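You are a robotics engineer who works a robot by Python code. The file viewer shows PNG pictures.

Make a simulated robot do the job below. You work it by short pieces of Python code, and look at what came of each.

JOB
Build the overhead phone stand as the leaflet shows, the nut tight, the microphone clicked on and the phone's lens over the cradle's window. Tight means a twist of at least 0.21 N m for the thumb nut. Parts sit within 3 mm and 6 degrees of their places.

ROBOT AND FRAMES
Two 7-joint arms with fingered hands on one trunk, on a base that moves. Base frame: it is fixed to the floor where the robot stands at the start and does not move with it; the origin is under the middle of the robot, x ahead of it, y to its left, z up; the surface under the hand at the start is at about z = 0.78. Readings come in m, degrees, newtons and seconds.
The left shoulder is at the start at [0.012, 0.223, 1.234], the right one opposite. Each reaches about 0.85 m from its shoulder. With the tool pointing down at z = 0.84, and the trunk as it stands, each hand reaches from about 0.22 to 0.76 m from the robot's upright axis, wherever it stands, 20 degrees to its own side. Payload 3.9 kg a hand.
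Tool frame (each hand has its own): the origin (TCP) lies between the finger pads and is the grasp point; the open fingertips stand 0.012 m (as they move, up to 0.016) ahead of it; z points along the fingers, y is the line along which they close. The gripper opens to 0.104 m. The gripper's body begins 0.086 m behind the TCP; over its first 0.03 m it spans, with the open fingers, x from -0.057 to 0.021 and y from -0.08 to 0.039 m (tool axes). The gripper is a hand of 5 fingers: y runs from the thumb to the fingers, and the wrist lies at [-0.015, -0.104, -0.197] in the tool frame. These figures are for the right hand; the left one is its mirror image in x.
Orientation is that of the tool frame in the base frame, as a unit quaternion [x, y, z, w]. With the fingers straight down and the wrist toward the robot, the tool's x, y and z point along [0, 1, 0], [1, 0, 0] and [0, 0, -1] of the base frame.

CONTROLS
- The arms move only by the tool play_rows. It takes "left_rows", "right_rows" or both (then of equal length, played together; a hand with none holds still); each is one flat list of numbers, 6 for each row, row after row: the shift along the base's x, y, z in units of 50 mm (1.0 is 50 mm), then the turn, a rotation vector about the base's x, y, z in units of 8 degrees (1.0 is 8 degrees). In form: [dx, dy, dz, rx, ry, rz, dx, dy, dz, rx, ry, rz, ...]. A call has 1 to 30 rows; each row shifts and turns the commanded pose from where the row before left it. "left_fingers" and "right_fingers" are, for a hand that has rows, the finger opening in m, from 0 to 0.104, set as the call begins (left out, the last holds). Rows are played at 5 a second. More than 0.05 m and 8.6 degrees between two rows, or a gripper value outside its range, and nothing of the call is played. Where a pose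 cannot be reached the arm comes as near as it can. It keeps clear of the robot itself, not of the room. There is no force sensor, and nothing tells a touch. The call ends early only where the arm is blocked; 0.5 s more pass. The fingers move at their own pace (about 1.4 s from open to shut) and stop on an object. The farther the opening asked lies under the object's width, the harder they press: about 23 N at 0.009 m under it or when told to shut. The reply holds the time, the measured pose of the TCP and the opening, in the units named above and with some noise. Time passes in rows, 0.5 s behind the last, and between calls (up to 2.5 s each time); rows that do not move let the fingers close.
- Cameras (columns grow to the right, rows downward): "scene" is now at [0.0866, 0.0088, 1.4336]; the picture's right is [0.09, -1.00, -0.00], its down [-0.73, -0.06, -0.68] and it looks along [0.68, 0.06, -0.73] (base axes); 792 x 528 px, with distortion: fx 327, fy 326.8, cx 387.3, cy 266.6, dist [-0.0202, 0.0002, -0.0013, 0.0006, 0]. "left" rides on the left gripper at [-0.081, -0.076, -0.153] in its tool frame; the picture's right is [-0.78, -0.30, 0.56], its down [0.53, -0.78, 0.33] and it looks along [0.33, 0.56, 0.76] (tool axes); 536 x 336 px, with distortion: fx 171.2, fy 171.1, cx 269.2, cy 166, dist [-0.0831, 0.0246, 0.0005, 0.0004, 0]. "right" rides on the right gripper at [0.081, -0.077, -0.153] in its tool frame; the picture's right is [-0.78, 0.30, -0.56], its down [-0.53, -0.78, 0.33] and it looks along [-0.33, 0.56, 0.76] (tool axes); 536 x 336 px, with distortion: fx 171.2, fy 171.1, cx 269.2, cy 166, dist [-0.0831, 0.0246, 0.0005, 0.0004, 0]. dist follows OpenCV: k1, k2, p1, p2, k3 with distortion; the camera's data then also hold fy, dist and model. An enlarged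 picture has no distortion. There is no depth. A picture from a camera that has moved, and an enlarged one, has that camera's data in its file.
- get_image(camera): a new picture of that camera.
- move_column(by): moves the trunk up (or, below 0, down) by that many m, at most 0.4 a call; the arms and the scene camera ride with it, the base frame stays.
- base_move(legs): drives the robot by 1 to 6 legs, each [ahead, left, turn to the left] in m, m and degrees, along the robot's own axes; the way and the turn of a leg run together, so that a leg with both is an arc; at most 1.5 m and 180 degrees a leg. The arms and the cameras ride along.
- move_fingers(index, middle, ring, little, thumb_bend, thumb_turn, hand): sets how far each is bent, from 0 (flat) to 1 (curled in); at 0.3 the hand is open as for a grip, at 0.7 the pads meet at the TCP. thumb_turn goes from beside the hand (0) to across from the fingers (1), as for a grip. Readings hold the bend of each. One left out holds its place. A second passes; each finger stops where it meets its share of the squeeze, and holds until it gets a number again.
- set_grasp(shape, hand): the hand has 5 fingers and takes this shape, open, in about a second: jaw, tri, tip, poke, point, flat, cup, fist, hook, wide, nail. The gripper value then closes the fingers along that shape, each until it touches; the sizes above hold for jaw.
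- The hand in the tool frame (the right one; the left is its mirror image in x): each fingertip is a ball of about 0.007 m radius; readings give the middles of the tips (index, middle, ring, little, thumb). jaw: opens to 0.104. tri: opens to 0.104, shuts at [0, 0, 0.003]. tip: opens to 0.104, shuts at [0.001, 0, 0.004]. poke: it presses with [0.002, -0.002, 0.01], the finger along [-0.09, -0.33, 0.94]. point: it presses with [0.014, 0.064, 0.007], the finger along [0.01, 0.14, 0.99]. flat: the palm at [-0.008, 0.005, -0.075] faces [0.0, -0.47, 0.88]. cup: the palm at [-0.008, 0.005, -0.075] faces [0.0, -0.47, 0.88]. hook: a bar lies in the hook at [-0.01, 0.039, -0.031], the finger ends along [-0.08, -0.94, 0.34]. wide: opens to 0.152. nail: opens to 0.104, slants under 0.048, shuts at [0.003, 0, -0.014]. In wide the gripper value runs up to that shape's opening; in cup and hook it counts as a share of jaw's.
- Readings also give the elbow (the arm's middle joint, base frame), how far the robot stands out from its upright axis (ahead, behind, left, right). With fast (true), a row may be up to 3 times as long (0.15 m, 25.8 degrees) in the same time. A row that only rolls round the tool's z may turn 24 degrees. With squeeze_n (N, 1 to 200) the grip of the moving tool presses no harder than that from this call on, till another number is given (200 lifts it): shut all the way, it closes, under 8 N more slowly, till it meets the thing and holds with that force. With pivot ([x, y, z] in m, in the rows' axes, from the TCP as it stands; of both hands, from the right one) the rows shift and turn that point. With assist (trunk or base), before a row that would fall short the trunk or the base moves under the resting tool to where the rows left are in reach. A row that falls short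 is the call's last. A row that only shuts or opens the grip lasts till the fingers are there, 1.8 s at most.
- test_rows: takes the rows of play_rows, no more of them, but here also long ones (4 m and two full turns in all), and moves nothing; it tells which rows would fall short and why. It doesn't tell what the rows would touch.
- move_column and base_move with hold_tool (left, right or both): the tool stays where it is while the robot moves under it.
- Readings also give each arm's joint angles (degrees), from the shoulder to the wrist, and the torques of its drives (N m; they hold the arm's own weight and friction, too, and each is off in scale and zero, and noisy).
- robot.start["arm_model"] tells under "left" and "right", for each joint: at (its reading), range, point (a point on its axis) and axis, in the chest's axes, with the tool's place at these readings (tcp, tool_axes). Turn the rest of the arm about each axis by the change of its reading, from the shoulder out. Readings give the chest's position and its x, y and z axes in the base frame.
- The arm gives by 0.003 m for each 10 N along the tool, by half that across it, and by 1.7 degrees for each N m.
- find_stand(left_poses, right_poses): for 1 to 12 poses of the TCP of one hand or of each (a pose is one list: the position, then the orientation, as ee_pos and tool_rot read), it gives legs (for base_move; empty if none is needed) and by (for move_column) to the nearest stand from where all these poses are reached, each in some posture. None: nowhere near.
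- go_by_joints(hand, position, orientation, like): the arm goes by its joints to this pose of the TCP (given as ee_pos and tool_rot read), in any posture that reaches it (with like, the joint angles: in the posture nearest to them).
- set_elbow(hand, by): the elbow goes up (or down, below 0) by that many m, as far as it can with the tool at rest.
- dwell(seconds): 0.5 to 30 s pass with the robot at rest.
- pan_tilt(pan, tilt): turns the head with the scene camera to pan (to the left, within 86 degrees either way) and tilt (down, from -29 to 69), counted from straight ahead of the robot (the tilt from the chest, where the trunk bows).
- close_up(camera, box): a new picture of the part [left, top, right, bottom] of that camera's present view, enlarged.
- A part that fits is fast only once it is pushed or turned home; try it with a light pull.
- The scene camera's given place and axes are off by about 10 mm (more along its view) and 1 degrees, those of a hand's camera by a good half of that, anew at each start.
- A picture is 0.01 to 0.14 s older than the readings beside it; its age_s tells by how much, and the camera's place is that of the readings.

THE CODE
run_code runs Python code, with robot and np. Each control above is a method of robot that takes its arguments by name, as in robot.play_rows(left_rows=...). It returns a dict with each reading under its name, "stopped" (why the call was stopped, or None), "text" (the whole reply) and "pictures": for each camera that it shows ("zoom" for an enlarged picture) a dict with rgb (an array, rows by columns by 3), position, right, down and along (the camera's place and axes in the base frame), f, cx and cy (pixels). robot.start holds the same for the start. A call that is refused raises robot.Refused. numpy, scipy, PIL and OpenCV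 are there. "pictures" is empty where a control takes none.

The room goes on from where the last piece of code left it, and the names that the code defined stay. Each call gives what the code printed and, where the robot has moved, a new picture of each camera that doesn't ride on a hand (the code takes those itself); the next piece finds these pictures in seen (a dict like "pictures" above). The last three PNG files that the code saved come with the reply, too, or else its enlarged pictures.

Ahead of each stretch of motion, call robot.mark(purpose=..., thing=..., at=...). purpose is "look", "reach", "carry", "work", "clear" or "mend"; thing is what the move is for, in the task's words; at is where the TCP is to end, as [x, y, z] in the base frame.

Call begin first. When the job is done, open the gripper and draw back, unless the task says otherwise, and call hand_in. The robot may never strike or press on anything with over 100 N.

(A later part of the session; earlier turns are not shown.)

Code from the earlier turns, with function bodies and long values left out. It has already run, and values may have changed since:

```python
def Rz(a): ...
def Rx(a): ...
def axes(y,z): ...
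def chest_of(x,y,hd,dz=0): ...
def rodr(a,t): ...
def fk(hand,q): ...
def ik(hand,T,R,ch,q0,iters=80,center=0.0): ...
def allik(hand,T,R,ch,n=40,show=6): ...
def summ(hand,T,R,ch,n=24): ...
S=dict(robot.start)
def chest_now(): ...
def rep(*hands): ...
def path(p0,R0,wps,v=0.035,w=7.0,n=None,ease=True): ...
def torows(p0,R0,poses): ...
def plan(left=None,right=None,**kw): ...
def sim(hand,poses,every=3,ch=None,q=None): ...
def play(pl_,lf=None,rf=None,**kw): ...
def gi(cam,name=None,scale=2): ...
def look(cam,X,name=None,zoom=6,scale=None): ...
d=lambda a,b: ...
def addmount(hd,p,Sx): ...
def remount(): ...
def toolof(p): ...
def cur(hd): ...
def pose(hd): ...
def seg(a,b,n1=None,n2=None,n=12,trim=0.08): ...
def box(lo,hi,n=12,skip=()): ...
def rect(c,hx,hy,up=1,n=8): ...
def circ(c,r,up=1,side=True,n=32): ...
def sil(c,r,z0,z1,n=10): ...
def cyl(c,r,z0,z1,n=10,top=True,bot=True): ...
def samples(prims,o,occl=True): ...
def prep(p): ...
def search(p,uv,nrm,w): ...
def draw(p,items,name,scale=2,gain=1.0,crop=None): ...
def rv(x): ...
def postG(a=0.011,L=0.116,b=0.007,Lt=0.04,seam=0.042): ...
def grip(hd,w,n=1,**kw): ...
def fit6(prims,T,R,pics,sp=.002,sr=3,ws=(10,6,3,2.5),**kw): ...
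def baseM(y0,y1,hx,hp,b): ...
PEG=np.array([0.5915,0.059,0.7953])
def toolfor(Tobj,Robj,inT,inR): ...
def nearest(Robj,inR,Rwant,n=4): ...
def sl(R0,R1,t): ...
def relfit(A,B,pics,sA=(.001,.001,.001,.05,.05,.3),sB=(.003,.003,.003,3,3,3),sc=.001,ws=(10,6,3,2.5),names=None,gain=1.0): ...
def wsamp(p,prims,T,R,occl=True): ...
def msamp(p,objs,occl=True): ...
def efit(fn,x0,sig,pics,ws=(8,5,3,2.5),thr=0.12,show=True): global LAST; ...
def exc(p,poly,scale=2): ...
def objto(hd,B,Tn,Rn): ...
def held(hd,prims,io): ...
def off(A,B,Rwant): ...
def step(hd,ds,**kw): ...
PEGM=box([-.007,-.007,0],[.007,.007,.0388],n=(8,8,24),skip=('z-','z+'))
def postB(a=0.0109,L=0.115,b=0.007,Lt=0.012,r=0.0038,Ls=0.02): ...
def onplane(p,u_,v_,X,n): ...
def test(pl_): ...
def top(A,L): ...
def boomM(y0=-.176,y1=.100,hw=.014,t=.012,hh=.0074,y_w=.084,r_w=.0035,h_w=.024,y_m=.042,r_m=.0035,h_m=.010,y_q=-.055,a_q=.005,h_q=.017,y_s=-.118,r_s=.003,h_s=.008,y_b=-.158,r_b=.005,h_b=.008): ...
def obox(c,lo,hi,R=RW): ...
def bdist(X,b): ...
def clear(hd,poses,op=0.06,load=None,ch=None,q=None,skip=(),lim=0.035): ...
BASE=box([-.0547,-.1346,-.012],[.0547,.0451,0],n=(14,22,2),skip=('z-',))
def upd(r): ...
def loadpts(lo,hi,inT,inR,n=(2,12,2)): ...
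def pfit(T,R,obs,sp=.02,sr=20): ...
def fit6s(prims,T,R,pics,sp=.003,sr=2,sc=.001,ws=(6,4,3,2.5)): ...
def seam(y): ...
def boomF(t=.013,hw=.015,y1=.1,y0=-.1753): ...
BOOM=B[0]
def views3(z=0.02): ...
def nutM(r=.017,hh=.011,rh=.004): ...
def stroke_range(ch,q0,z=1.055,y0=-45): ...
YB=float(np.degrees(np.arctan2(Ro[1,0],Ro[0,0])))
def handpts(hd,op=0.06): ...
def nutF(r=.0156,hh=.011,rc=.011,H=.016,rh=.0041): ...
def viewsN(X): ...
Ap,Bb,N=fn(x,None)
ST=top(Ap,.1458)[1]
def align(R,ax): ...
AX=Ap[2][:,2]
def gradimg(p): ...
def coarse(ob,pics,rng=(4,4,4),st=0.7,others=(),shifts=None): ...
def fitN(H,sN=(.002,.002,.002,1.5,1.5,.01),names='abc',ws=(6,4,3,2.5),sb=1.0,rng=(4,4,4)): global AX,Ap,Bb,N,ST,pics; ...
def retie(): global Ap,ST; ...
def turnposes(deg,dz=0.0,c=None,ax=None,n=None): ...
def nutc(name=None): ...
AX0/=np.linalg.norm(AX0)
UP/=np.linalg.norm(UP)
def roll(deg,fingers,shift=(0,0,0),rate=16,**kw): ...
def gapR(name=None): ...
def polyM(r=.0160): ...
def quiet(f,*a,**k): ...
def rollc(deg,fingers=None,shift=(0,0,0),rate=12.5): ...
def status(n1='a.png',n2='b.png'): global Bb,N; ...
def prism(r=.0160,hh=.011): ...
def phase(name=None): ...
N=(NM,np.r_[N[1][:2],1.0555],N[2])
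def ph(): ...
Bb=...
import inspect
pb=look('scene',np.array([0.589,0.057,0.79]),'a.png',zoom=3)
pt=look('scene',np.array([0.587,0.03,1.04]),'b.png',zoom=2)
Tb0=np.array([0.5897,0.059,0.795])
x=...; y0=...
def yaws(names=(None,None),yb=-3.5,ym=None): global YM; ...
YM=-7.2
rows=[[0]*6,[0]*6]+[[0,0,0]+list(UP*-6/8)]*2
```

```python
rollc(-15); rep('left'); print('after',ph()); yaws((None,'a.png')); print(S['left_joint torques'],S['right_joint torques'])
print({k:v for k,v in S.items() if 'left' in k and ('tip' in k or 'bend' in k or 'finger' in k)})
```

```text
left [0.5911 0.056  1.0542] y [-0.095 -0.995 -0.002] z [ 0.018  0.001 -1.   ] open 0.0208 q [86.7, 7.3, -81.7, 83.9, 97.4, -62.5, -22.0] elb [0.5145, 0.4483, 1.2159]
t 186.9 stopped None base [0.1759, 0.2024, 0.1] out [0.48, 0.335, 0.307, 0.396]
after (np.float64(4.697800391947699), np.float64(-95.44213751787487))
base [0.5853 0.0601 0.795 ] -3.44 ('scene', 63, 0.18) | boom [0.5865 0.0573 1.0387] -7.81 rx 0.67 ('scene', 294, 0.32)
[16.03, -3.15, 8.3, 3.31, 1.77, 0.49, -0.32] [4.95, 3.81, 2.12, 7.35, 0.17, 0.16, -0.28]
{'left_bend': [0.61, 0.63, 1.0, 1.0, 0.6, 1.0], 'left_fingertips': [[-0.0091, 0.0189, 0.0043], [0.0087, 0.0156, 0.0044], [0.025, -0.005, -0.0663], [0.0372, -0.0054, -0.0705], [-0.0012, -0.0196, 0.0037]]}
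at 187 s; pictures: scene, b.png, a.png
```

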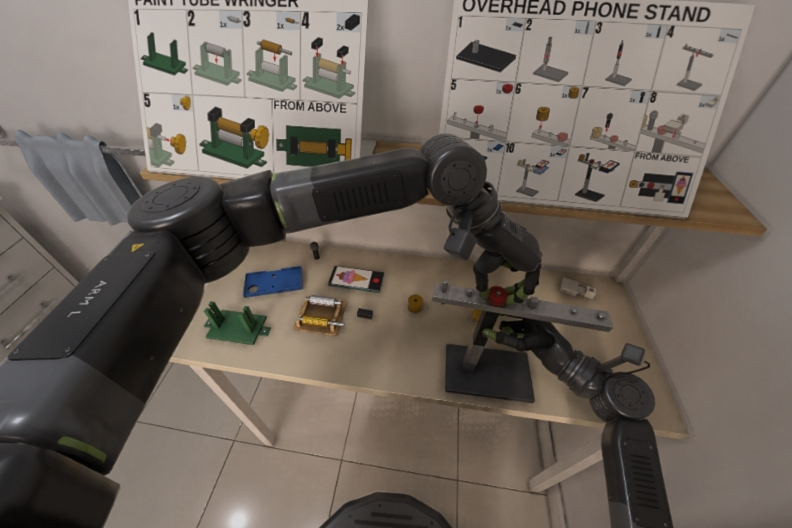

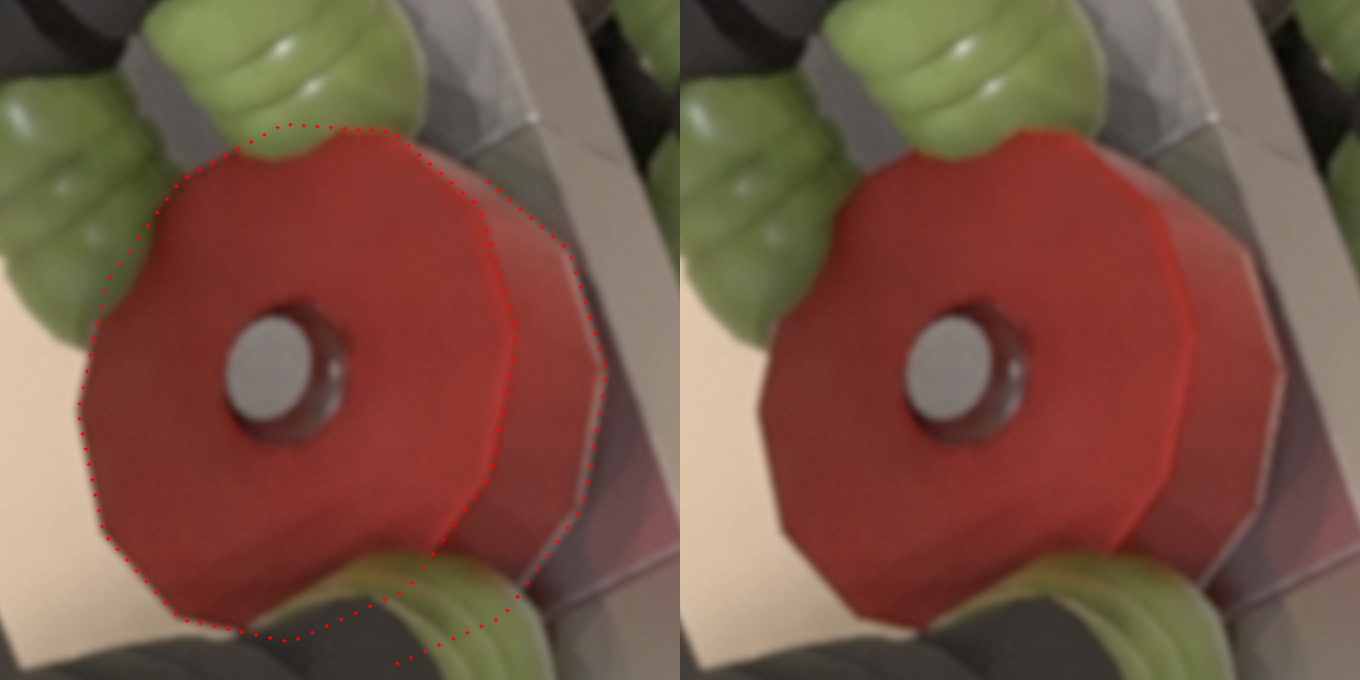

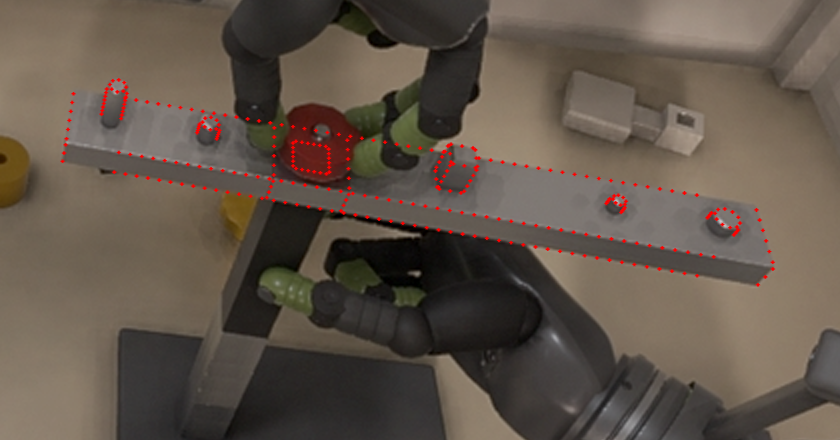

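```python
a=phase('b.png')
print(S['left_ee_pos'] if 'left_ee_pos' in S else [k for k in S if 'left' in k])
print(pose('left'))
print(N[1],ST,AX,AX0,UP)
```

```text
coarse [2.  1.5 0. ]
  d [-0.01 -0.01  0.22] [-0. -0. -0.]
  hand yaw cand [(0.29, np.float64(8.6)), (0.22, np.float64(10.0)), (0.48, np.float64(12.5)), (0.92, np.float64(18.5)), (0.99, np.float64(26.0)), (0.76, np.float64(3.0))]
  hand yaw -95.4 nut phase 4.6 in hand 10.0 nT [-2.4 -0.2 -1.1]
[0.5882, 0.0573, 1.0536]
(array([0.5911, 0.056 , 1.0542]), array([[ 0.9953, -0.0948,  0.0183],
       [-0.0949, -0.9955,  0.0007],
       [ 0.0181, -0.0024, -0.9998]]))
[0.5866 0.0549 1.055 ] [0.5866 0.0549 1.0566] [-0.0132 -0.0143  0.9998] [-0.011  -0.014   0.9998] [-0.011  -0.009   0.9999]
at 187 s; pictures: b.png
```

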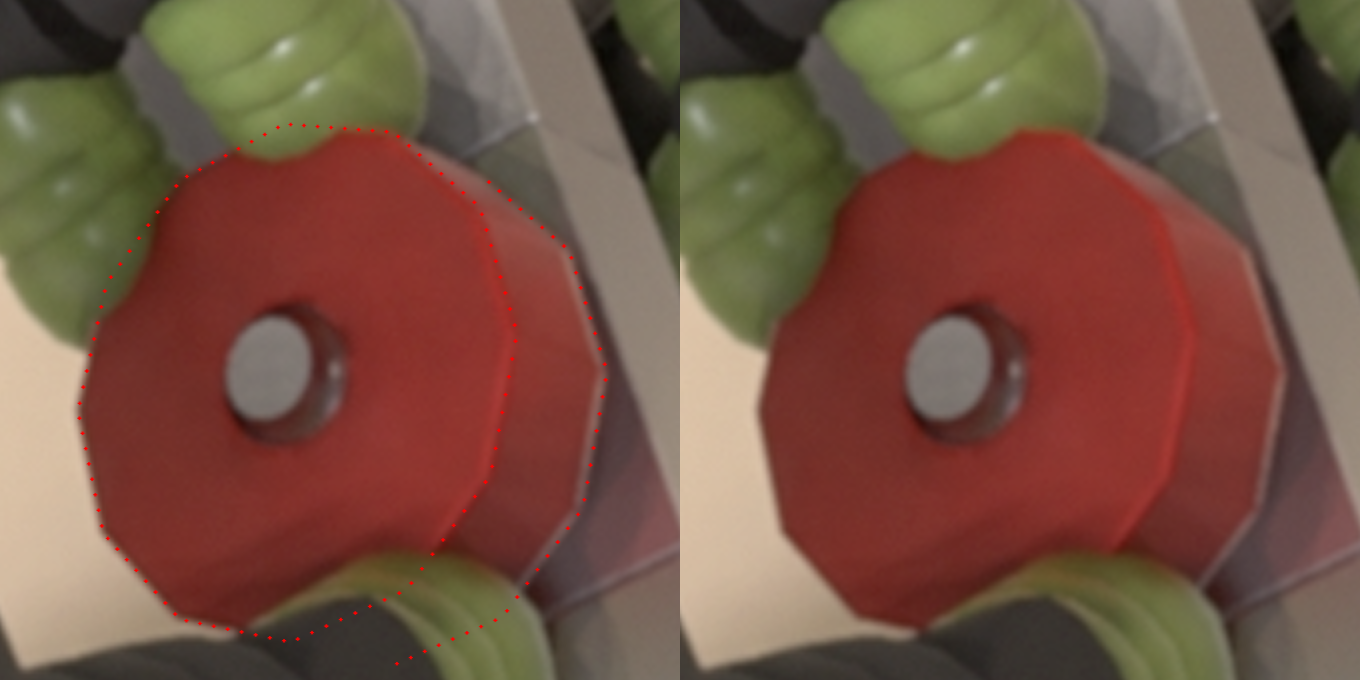

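```python
rollc(-15,shift=(-2,0,0)); rep('left'); a=phase('b.png'); yaws((None,'a.png')); print(S['left_joint torques'],S['right_joint torques'])
```

```text
left [0.5851 0.0512 1.0553] y [-0.363 -0.932  0.001] z [ 0.009 -0.004 -1.   ] open 0.011 q [84.9, 3.1, -78.1, 75.4, 105.3, -71.0, -42.4] elb [0.519, 0.4235, 1.2074]
t 188.0 stopped None base [0.1759, 0.2024, 0.1] out [0.513, 0.335, 0.287, 0.394]
coarse [1.5 5.  0. ]
  d [0.39 0.25 0.04] [-0. -0. -0.]
  hand yaw cand [(0.89, np.float64(21.1)), (0.8, np.float64(24.8)), (1.02, np.float64(0.8)), (0.93, np.float64(7.5)), (1.08, np.float64(11.8)), (0.89, np.float64(16.1))]
  hand yaw -111.3 nut phase 3.5 in hand 24.8 nT [-0.1 -9.5  0.2]
base [0.5853 0.0599 0.795 ] -3.46 ('scene', 60, 0.11) | boom [0.5855 0.0587 1.0387] -3.79 rx 0.97 ('scene', 266, 0.47)
[16.05, 0.61, 5.89, 0.59, 0.98, -1.72, 0.09] [4.98, 4.59, 4.06, 8.59, 0.62, 0.74, -0.18]
at 188 s; pictures: scene, b.png, a.png
```

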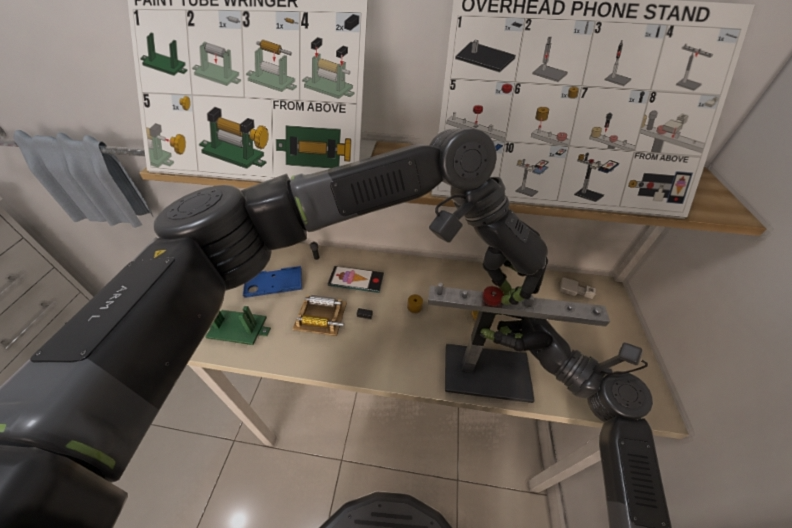

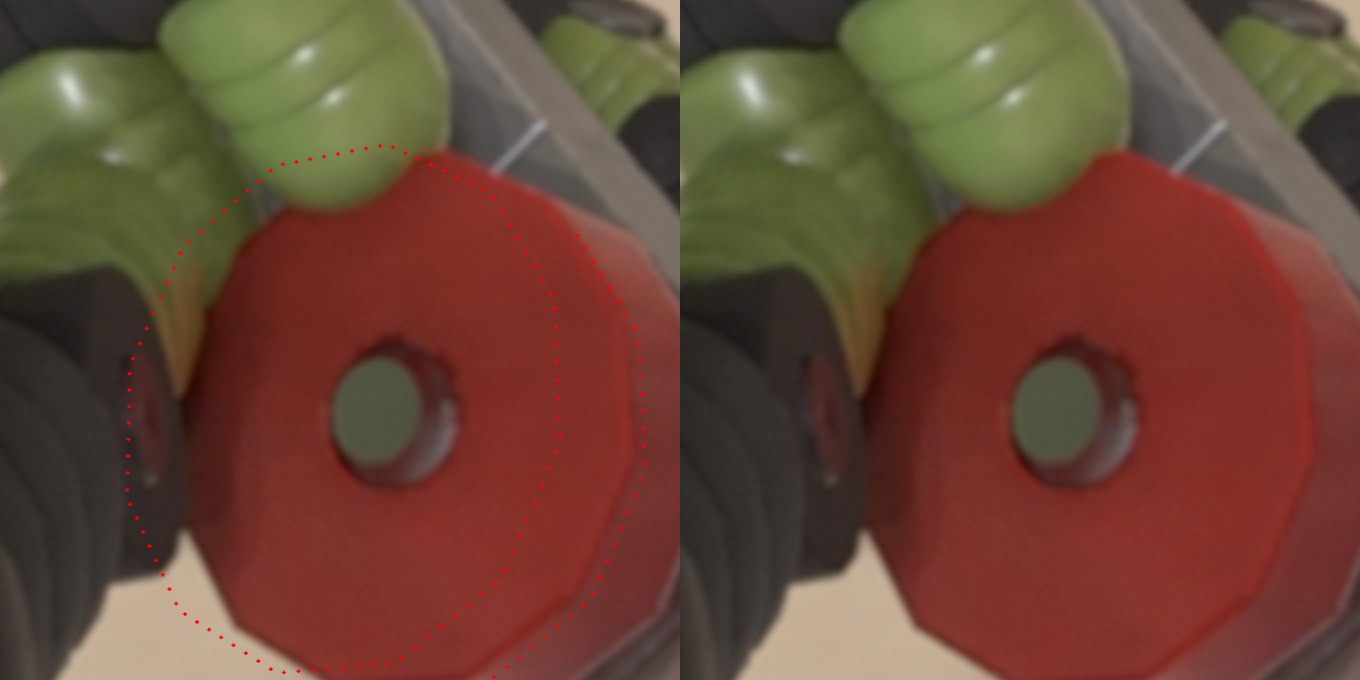

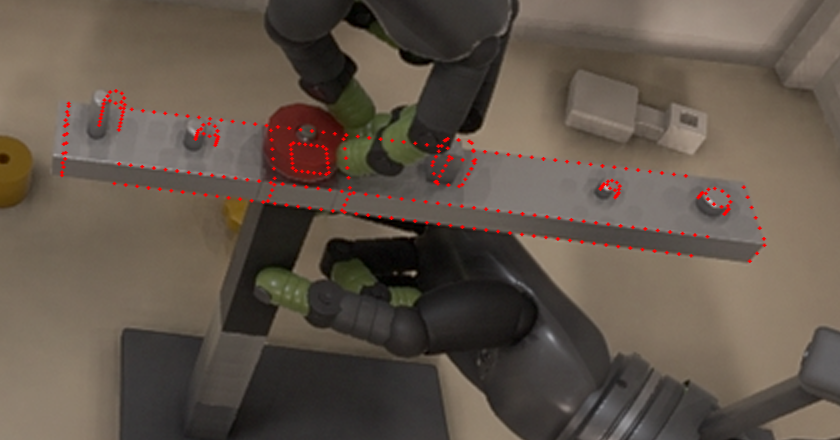

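```python
T_,R_=pose('left'); tips=np.array(S['left_fingertips']); print(tips, S['left_bend']); print((T_+tips@R_.T).round(4)); print(S['left_ee_pos'])
rep('right')
p1=gi('left','a.png'); p2=look('scene',np.array([0.587,0.055,1.04]),'b.png',zoom=5); p3=look('right',np.array([0.587,0.055,1.03]),'c.png',zoom=2.5)
pb=look('scene',np.array([0.589,0.057,0.79]),None,zoom=3)
```

```text
[[-0.007   0.0096  0.0018]
 [ 0.0077  0.008   0.0009]
 [ 0.025  -0.005  -0.0663]
 [ 0.0372 -0.0054 -0.0705]
 [ 0.0104  0.0046 -0.0049]] [0.7, 0.7, 1.0, 1.0, 0.76, 1.0]
[[0.5751 0.0448 1.0534]
 [0.5894 0.041  1.0545]
 [0.6096 0.0471 1.1218]
 [0.6211 0.043  1.1262]
 [0.5931 0.0432 1.0603]]
[0.5842, 0.0525, 1.0557]
right [0.5908 0.0571 0.963 ] y [ 0.998 -0.057 -0.004] z [0.057 0.998 0.001] open 0.0126 q [-5.6, 12.7, 10.0, 104.9, 96.5, -56.7, 12.9] elb [0.1743, -0.0963, 0.9158]
t 188.0 stopped None base [0.1759, 0.2024, 0.1] out [0.513, 0.335, 0.287, 0.394]
at 188 s; pictures: a.png, b.png, c.png
```

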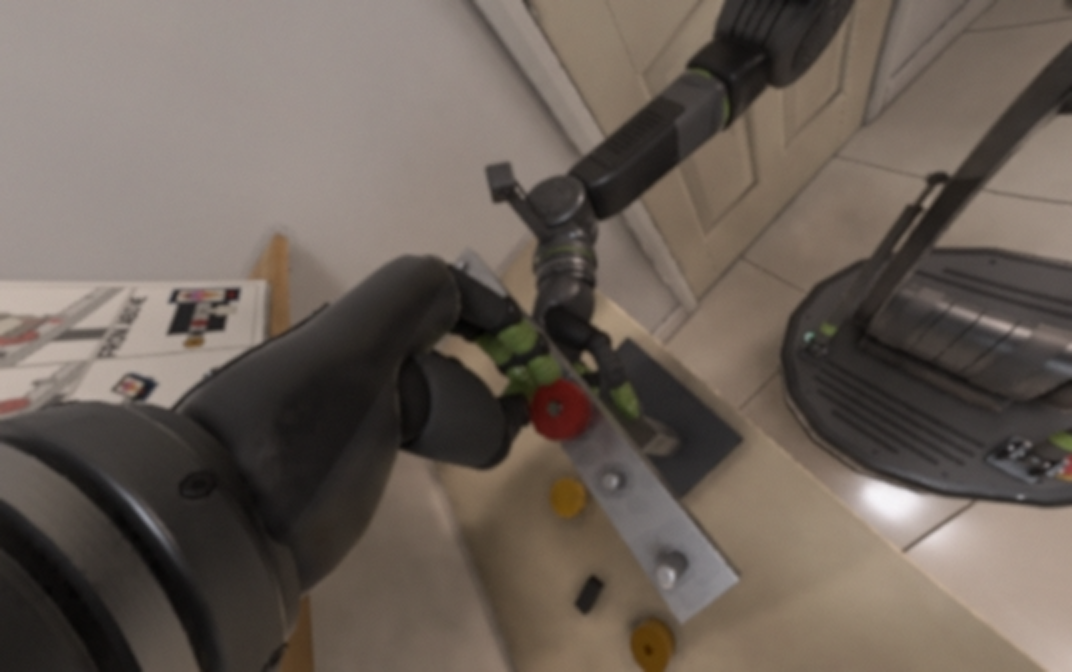

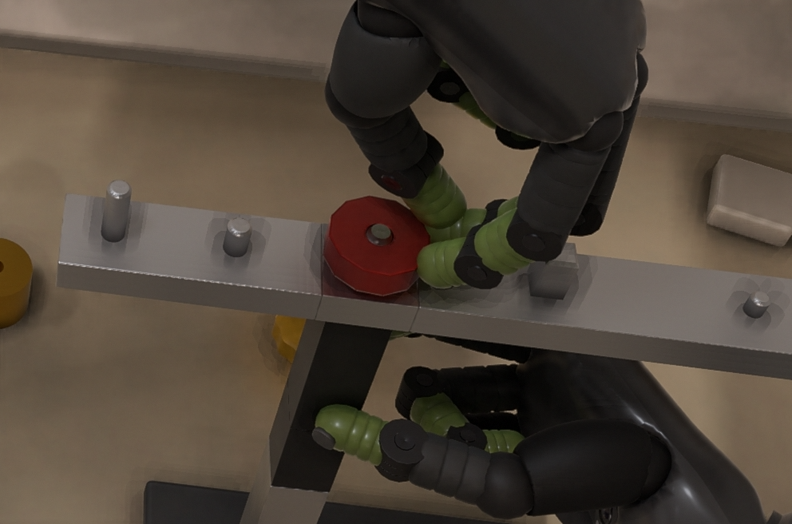

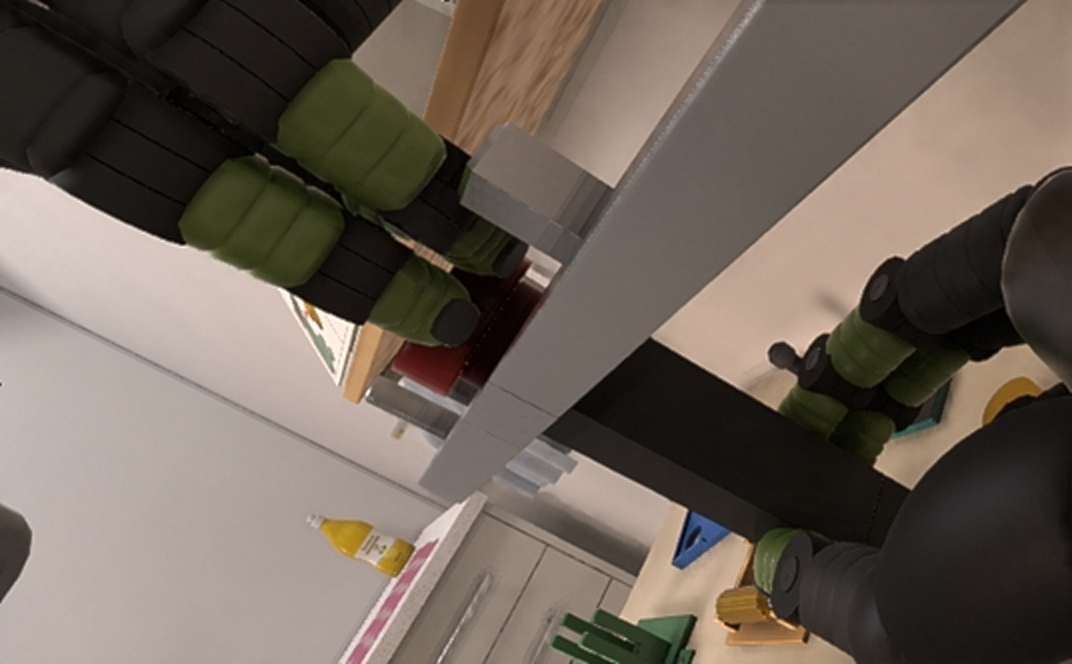

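```python
robot.mark(purpose='mend',thing='thumb nut',at=[0.585,0.047,1.076])
step('left',[(0,-4,3),(0,-2,9),(0,0,9)])
rep('left','right')
b,m=yaws((None,'a.png'),ym=-4)
p=look('left',np.array([0.587,0.056,1.05]),'b.png',zoom=3)
```

```text
left [0.5841 0.0483 1.0753] y [-0.368 -0.93  -0.003] z [ 0.006  0.001 -1.   ] open 0.0003 q [87.0, 2.3, -77.8, 74.3, 107.0, -72.4, -42.0] elb [0.5157, 0.4156, 1.2213]
right [0.5923 0.0535 0.9649] y [ 0.998 -0.064 -0.001] z [0.064 0.998 0.002] open 0.0131 q [-5.5, 12.8, 10.3, 104.4, 96.9, -56.8, 12.5] elb [0.1757, -0.0974, 0.9161]
t 189.1 stopped None base [0.1759, 0.2024, 0.1] out [0.512, 0.335, 0.283, 0.397]
base [0.5853 0.0601 0.795 ] -3.44 ('scene', 62, 0.15) | boom [0.5873 0.0569 1.0387] -4.48 rx 0.92 ('scene', 310, 0.26)
at 189 s; pictures: scene, a.png, b.png
```

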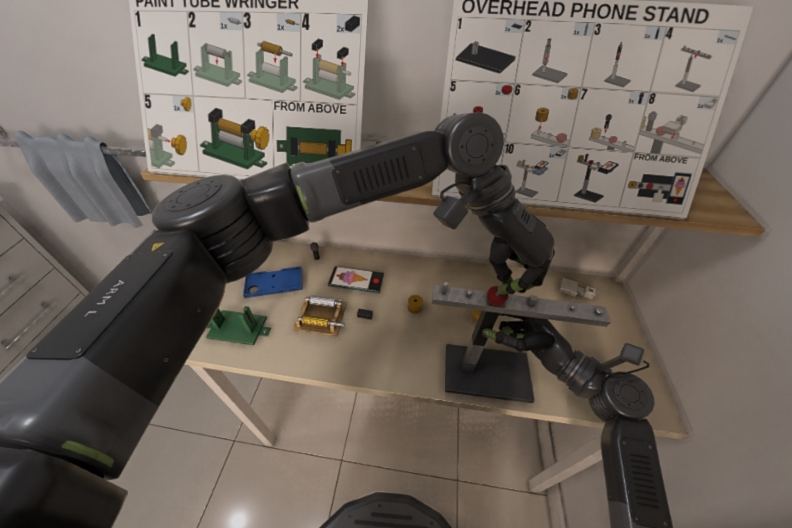

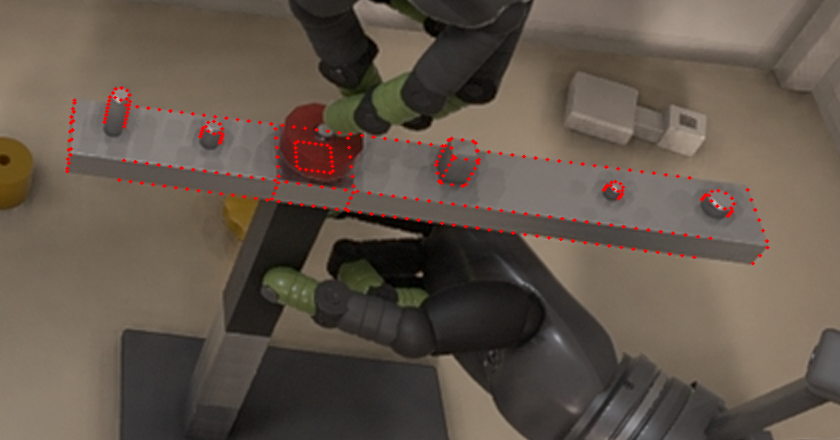

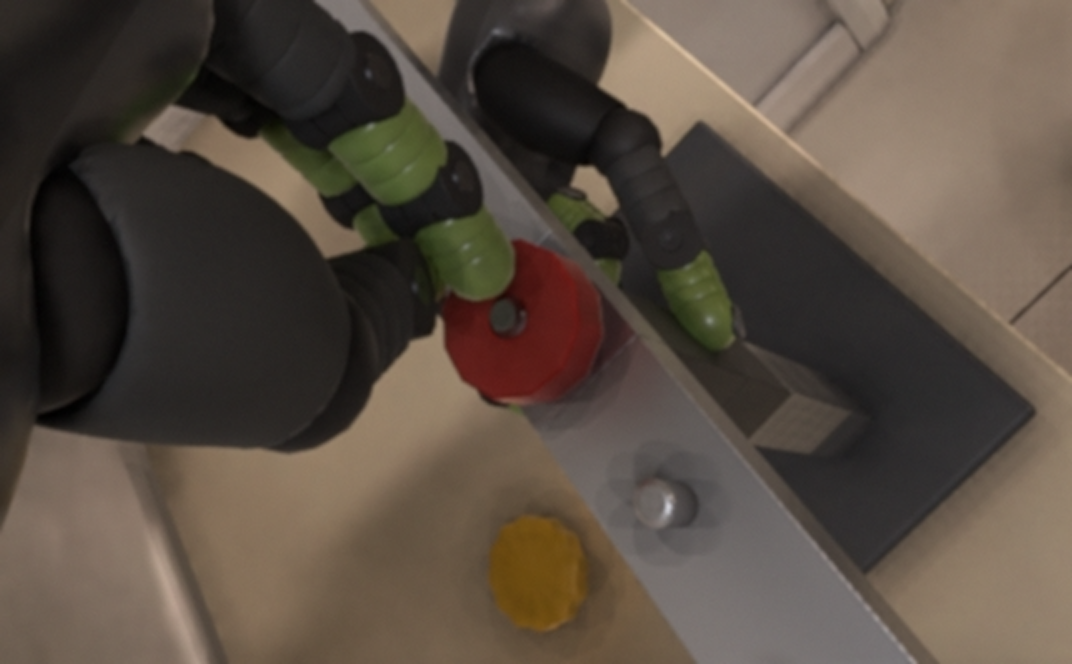

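```python
Bb=(BOOM,m[1],Rz(m[2])@Rx(m[4])); dN=np.r_[m[1][:2]-np.array([0.5871,0.0569]),0]
robot.mark(purpose='reach',thing='thumb nut',at=[0.587,0.056,1.053])
T_=np.array(S['left_ee_pos']); print(T_, S['left_tool_rot'])
tg=np.array([0.5865,0.0560,1.069]); d=(tg-np.array([0.5841,0.0483,1.0753]))*1000
n=6; w=np.array([.1,.2,.2,.2,.2,.1]); wz=np.array([0,0,0,.2,.4,.4])
rows=[[d[0]*a/50,d[1]*a/50,d[2]*b_/50]+list(UP*56*a/8) for a,b_ in zip(w,wz)]
r=upd(robot.play_rows(left_rows=[float(a) for r_ in rows for a in r_],left_fingers=0.043)); rep('left'); print(S['left_ee_pos'],S['left_fingertips'])
print(nutc.__doc__)
p=look('left',np.array([0.587,0.056,1.05]),'b.png',zoom=3); pr=look('right',np.array([0.587,0.055,1.04]),'c.png',zoom=3); ps=look('scene',np.array([0.587,0.055,1.04]),'a.png',zoom=5)
```

```text
[0.584  0.0505 1.0752] [0.982, -0.187, 0.003, -0.003]
Traceback (most recent call last):
  File "code110", line 7, in <module>
    r=upd(robot.play_rows(left_rows=[float(a) for r_ in rows for a in r_],left_fingers=0.043)); rep('left'); print(S['left_ee_pos'],S['left_fingertips'])
          ~~~~~~~~~~~~~~~^^^^^^^^^^^^^^^^^^^^^^^^^^^^^^^^^^^^^^^^^^^^^^^^^^^^^^^^^^^^^^^^^^^^
Refused: row 4 steps farther than a row can; nothing moved
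at 189 s; pictures: scene
```

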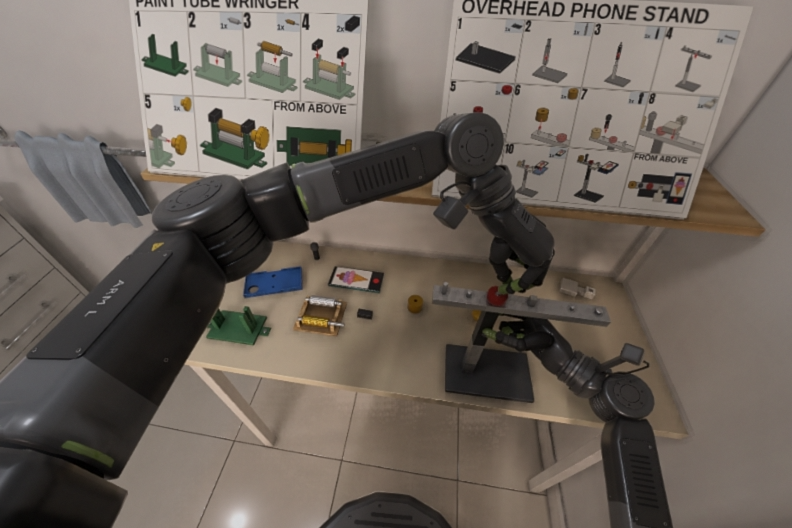

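```python
w=np.ones(7)/7; wz=np.array([0,0,0,0,.3,.35,.35])
rows=[[d[0]*a/50,d[1]*a/50,d[2]*b_/50]+list(UP*56*a/8) for a,b_ in zip(w,wz)]
r=upd(robot.play_rows(left_rows=[float(a) for r_ in rows for a in r_],left_fingers=0.043)); rep('left'); print(S['left_ee_pos'],S['left_fingertips'])
p=look('left',np.array([0.587,0.056,1.05]),'b.png',zoom=3); pr=look('right',np.array([0.587,0.055,1.04]),'c.png',zoom=3); ps=look('scene',np.array([0.587,0.055,1.04]),'a.png',zoom=5)
import linecache
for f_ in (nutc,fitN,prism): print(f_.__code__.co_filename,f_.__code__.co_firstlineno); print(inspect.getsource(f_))
```

```text
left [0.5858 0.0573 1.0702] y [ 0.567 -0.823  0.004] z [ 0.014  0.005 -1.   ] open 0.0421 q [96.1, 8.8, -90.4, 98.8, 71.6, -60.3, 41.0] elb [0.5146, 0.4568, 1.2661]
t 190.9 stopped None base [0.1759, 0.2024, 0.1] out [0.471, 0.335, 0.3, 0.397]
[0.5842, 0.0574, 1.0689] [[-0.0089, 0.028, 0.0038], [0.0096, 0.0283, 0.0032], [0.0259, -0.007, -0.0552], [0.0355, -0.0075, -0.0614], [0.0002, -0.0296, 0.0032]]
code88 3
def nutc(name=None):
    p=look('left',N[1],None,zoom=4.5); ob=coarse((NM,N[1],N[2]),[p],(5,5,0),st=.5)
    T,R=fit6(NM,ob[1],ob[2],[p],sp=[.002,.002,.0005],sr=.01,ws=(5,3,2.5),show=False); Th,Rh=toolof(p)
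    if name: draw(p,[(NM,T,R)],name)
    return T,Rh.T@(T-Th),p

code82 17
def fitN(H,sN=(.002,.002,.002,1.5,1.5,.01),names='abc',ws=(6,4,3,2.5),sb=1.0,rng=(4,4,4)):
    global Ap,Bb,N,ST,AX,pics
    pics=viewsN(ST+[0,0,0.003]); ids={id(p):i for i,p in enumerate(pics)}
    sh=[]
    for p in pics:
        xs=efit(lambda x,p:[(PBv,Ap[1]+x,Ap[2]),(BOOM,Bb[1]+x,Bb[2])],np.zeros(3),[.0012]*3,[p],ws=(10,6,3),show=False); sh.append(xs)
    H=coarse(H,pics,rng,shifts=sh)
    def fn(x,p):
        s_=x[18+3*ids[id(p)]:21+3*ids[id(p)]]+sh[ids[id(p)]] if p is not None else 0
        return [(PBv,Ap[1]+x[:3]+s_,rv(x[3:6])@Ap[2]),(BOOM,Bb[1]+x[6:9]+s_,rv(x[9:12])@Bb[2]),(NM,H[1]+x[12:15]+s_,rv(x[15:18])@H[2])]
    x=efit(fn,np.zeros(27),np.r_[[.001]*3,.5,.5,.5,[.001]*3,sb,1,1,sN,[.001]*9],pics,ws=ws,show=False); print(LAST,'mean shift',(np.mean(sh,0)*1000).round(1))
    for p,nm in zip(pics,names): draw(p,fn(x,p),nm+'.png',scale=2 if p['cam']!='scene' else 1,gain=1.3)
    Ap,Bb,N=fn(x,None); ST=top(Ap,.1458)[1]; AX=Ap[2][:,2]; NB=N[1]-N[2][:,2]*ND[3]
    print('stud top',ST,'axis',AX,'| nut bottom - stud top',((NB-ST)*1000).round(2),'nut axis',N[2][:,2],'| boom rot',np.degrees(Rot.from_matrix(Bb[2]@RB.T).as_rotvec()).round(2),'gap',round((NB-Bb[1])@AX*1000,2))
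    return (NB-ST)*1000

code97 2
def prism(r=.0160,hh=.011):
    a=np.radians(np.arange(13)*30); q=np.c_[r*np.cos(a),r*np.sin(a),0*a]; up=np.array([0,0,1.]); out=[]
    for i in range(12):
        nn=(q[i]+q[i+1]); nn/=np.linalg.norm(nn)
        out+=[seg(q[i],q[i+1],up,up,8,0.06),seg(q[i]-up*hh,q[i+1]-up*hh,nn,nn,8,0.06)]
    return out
at 191 s; pictures: scene, b.png, c.png, a.png
```

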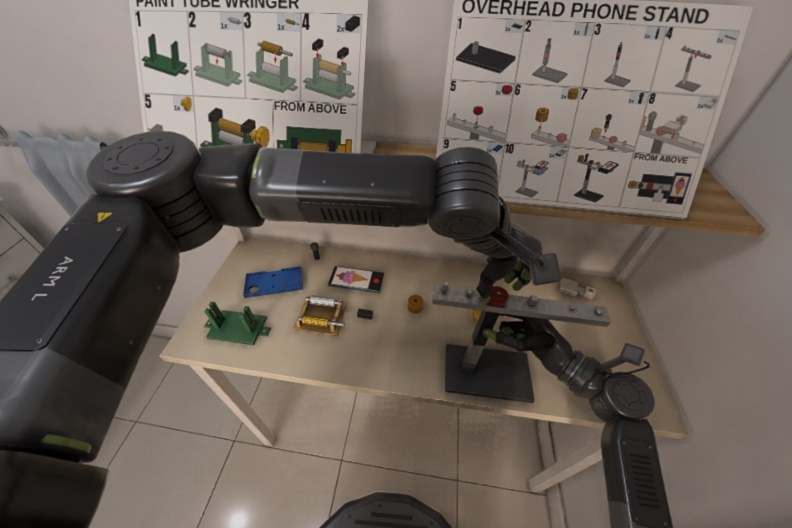

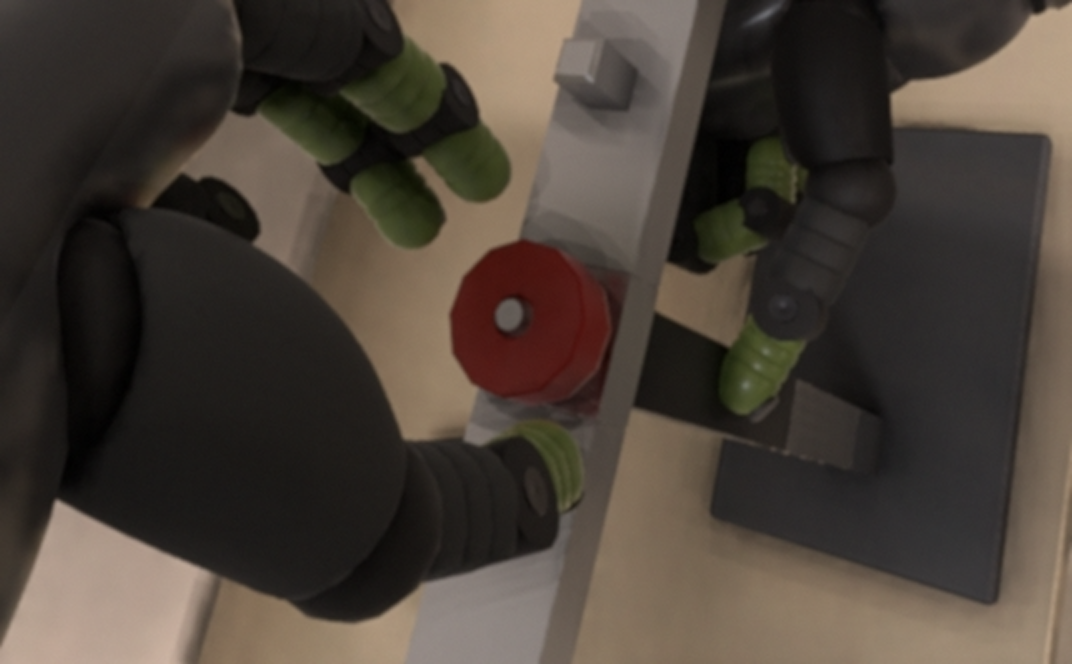

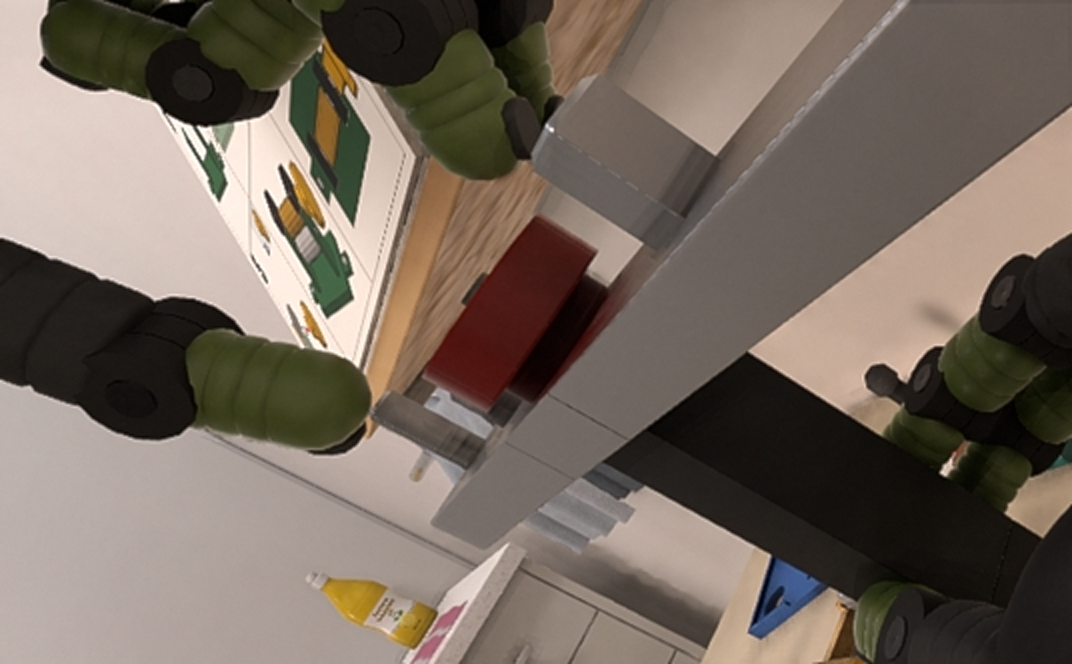

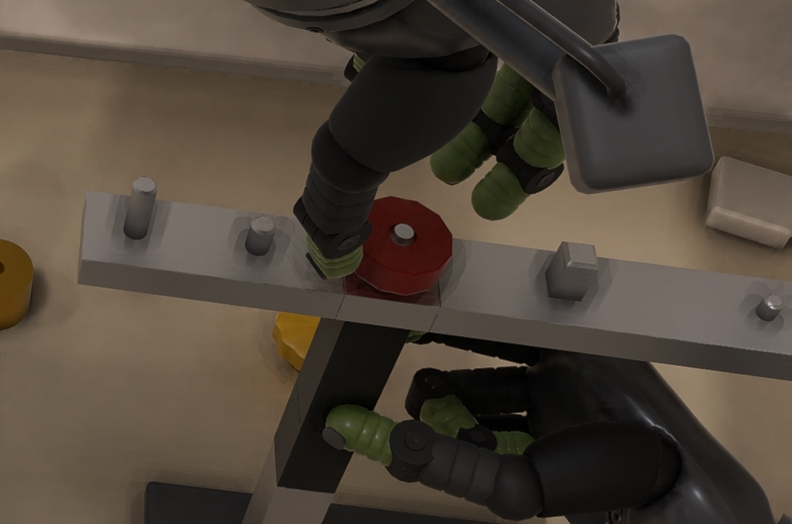

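```python
a=phase('b.png')
c_,nT,p=nutc(); Th,Rh=toolof(p); print(c_,nT,Th, (c_-Th)*1000)
```

```text
coarse [0.5 1.  0. ]
  d [ 0.04 -0.01  0.41] [-0. -0. -0.]
  hand yaw cand [(0.2, np.float64(28.9)), (0.16, np.float64(0.2)), (0.23, np.float64(1.6)), (0.67, np.float64(7.2)), (0.88, np.float64(15.1)), (0.72, np.float64(23.2))]
  hand yaw -55.4 nut phase 4.8 in hand 0.2 nT [ 0.1  1.9 14.7]
coarse [0.5 1.  0. ]
  d [0.03 0.01 0.43] [-0. -0. -0.]
[0.5872 0.0559 1.0555] [0.0001 0.0019 0.0147] [0.5858 0.0573 1.0702] [  1.314   -1.4234 -14.7083]
at 191 s; pictures: b.png
```

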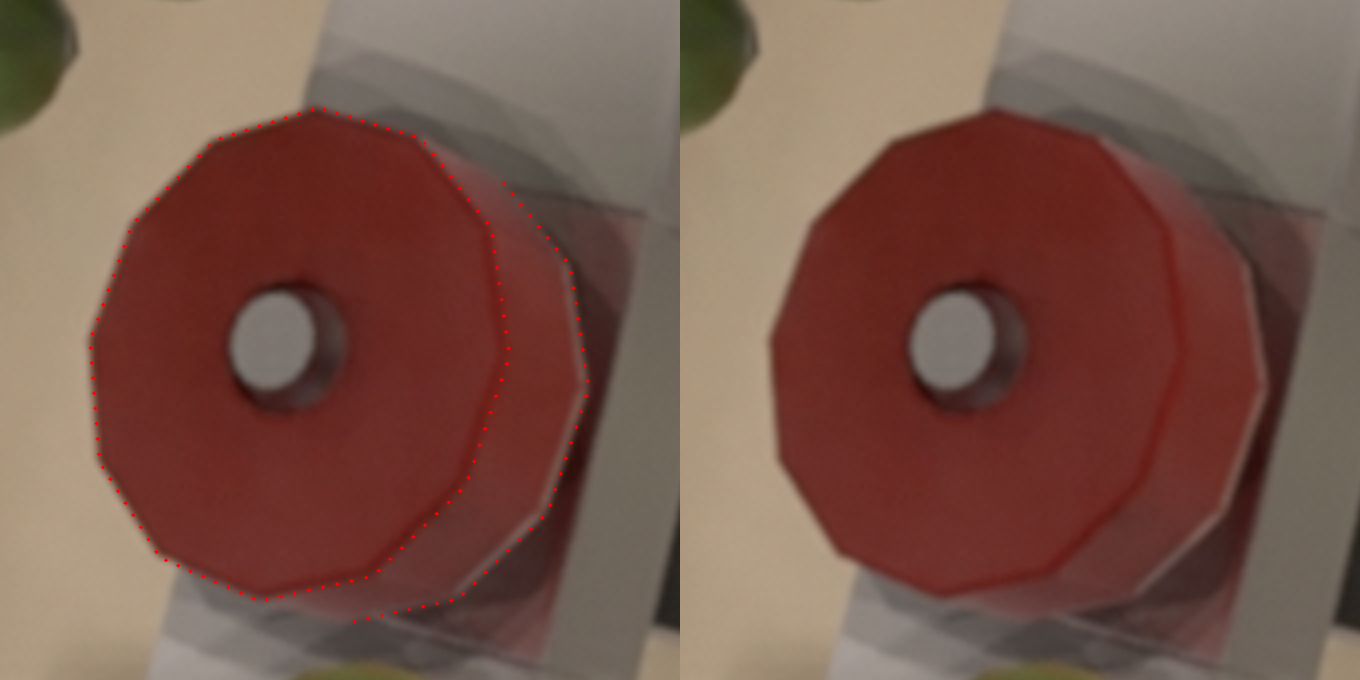

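```python
step('left',[(1.0,-1.2,-9),(0.3,-0.2,-7.5)])
robot.mark(purpose='work',thing='thumb nut',at=[0.587,0.056,1.053])
grip('left',0.0); rep('left'); print(S['left_fingertips']); a0=phase('c.png'); b,m=yaws(ym=-4.5); print(S['left_joint torques'])
rollc(-16); rep('left'); print(S['left_fingertips']); a1=phase('b.png'); b,m=yaws((None,'a.png'),ym=-6.5); print(S['left_joint torques'],S['right_joint torques'])
```

```text
left [0.5881 0.0563 1.0525] y [ 0.567 -0.824  0.002] z [ 0.013  0.007 -1.   ] open 0.0278 q [94.4, 8.6, -91.5, 98.5, 69.7, -59.3, 41.1] elb [0.5155, 0.4556, 1.2585]
t 193.1 stopped None base [0.1759, 0.2024, 0.1] out [0.473, 0.335, 0.3, 0.397]
[[-0.0095, 0.0206, 0.0042], [0.0087, 0.0207, 0.0027], [0.0246, -0.0067, -0.0574], [0.0361, -0.008, -0.064], [-0.0008, -0.019, 0.0018]]
coarse [ 1.  -0.5  0. ]
  d [-0.18 -0.02  0.25] [ 0. -0. -0.]
  hand yaw cand [(0.29, np.float64(28.5)), (0.26, np.float64(29.7)), (0.4, np.float64(2.0)), (0.83, np.float64(7.8)), (0.93, np.float64(16.4)), (0.71, np.float64(23.1))]
  hand yaw -55.5 nut phase 4.3 in hand 29.7 nT [-1.6  1.3 -2.8]
base [0.5852 0.06   0.795 ] -3.45 ('scene', 60, 0.1) | boom [0.5872 0.0558 1.0387] -5.29 rx 1.21 ('scene', 304, 0.27)
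[15.86, 0.46, 8.15, -0.2, -0.65, 0.91, -0.11]
left [0.59   0.0575 1.053 ] y [ 0.322 -0.947  0.001] z [ 0.015  0.005 -1.   ] open 0.0244 q [92.1, 9.8, -89.1, 94.1, 81.0, -55.4, 16.2] elb [0.5138, 0.4592, 1.2444]
t 194.2 stopped None base [0.1759, 0.2024, 0.1] out [0.477, 0.335, 0.311, 0.397]
[[-0.0088, 0.02, 0.0031], [0.0096, 0.0169, 0.0028], [0.0253, -0.0048, -0.064], [0.0362, -0.0069, -0.0687], [-0.0062, -0.0184, 0.0031]]
coarse [0.5 0.5 0. ]
  d [ 0.12 -0.19  0.1 ] [0. 0. 0.]
  hand yaw cand [(0.34, np.float64(13.5)), (0.39, np.float64(14.8)), (0.65, np.float64(18.9)), (0.81, np.float64(25.1)), (0.82, np.float64(2.1)), (0.67, np.float64(9.5))]
  hand yaw -71.2 nut phase 2.3 in hand 13.5 nT [-3.3  1.3 -2.2]
base [0.5853 0.06   0.795 ] -3.43 ('scene', 62, 0.14) | boom [0.5865 0.0559 1.0387] -6.33 rx 1.19 ('scene', 295, 0.29)
[15.89, -1.34, 8.35, 0.67, -0.02, 1.56, -0.16] [6.16, 2.55, 1.23, 9.31, 1.04, -0.36, -0.26]
at 194 s; pictures: scene, c.png, b.png, a.png
```

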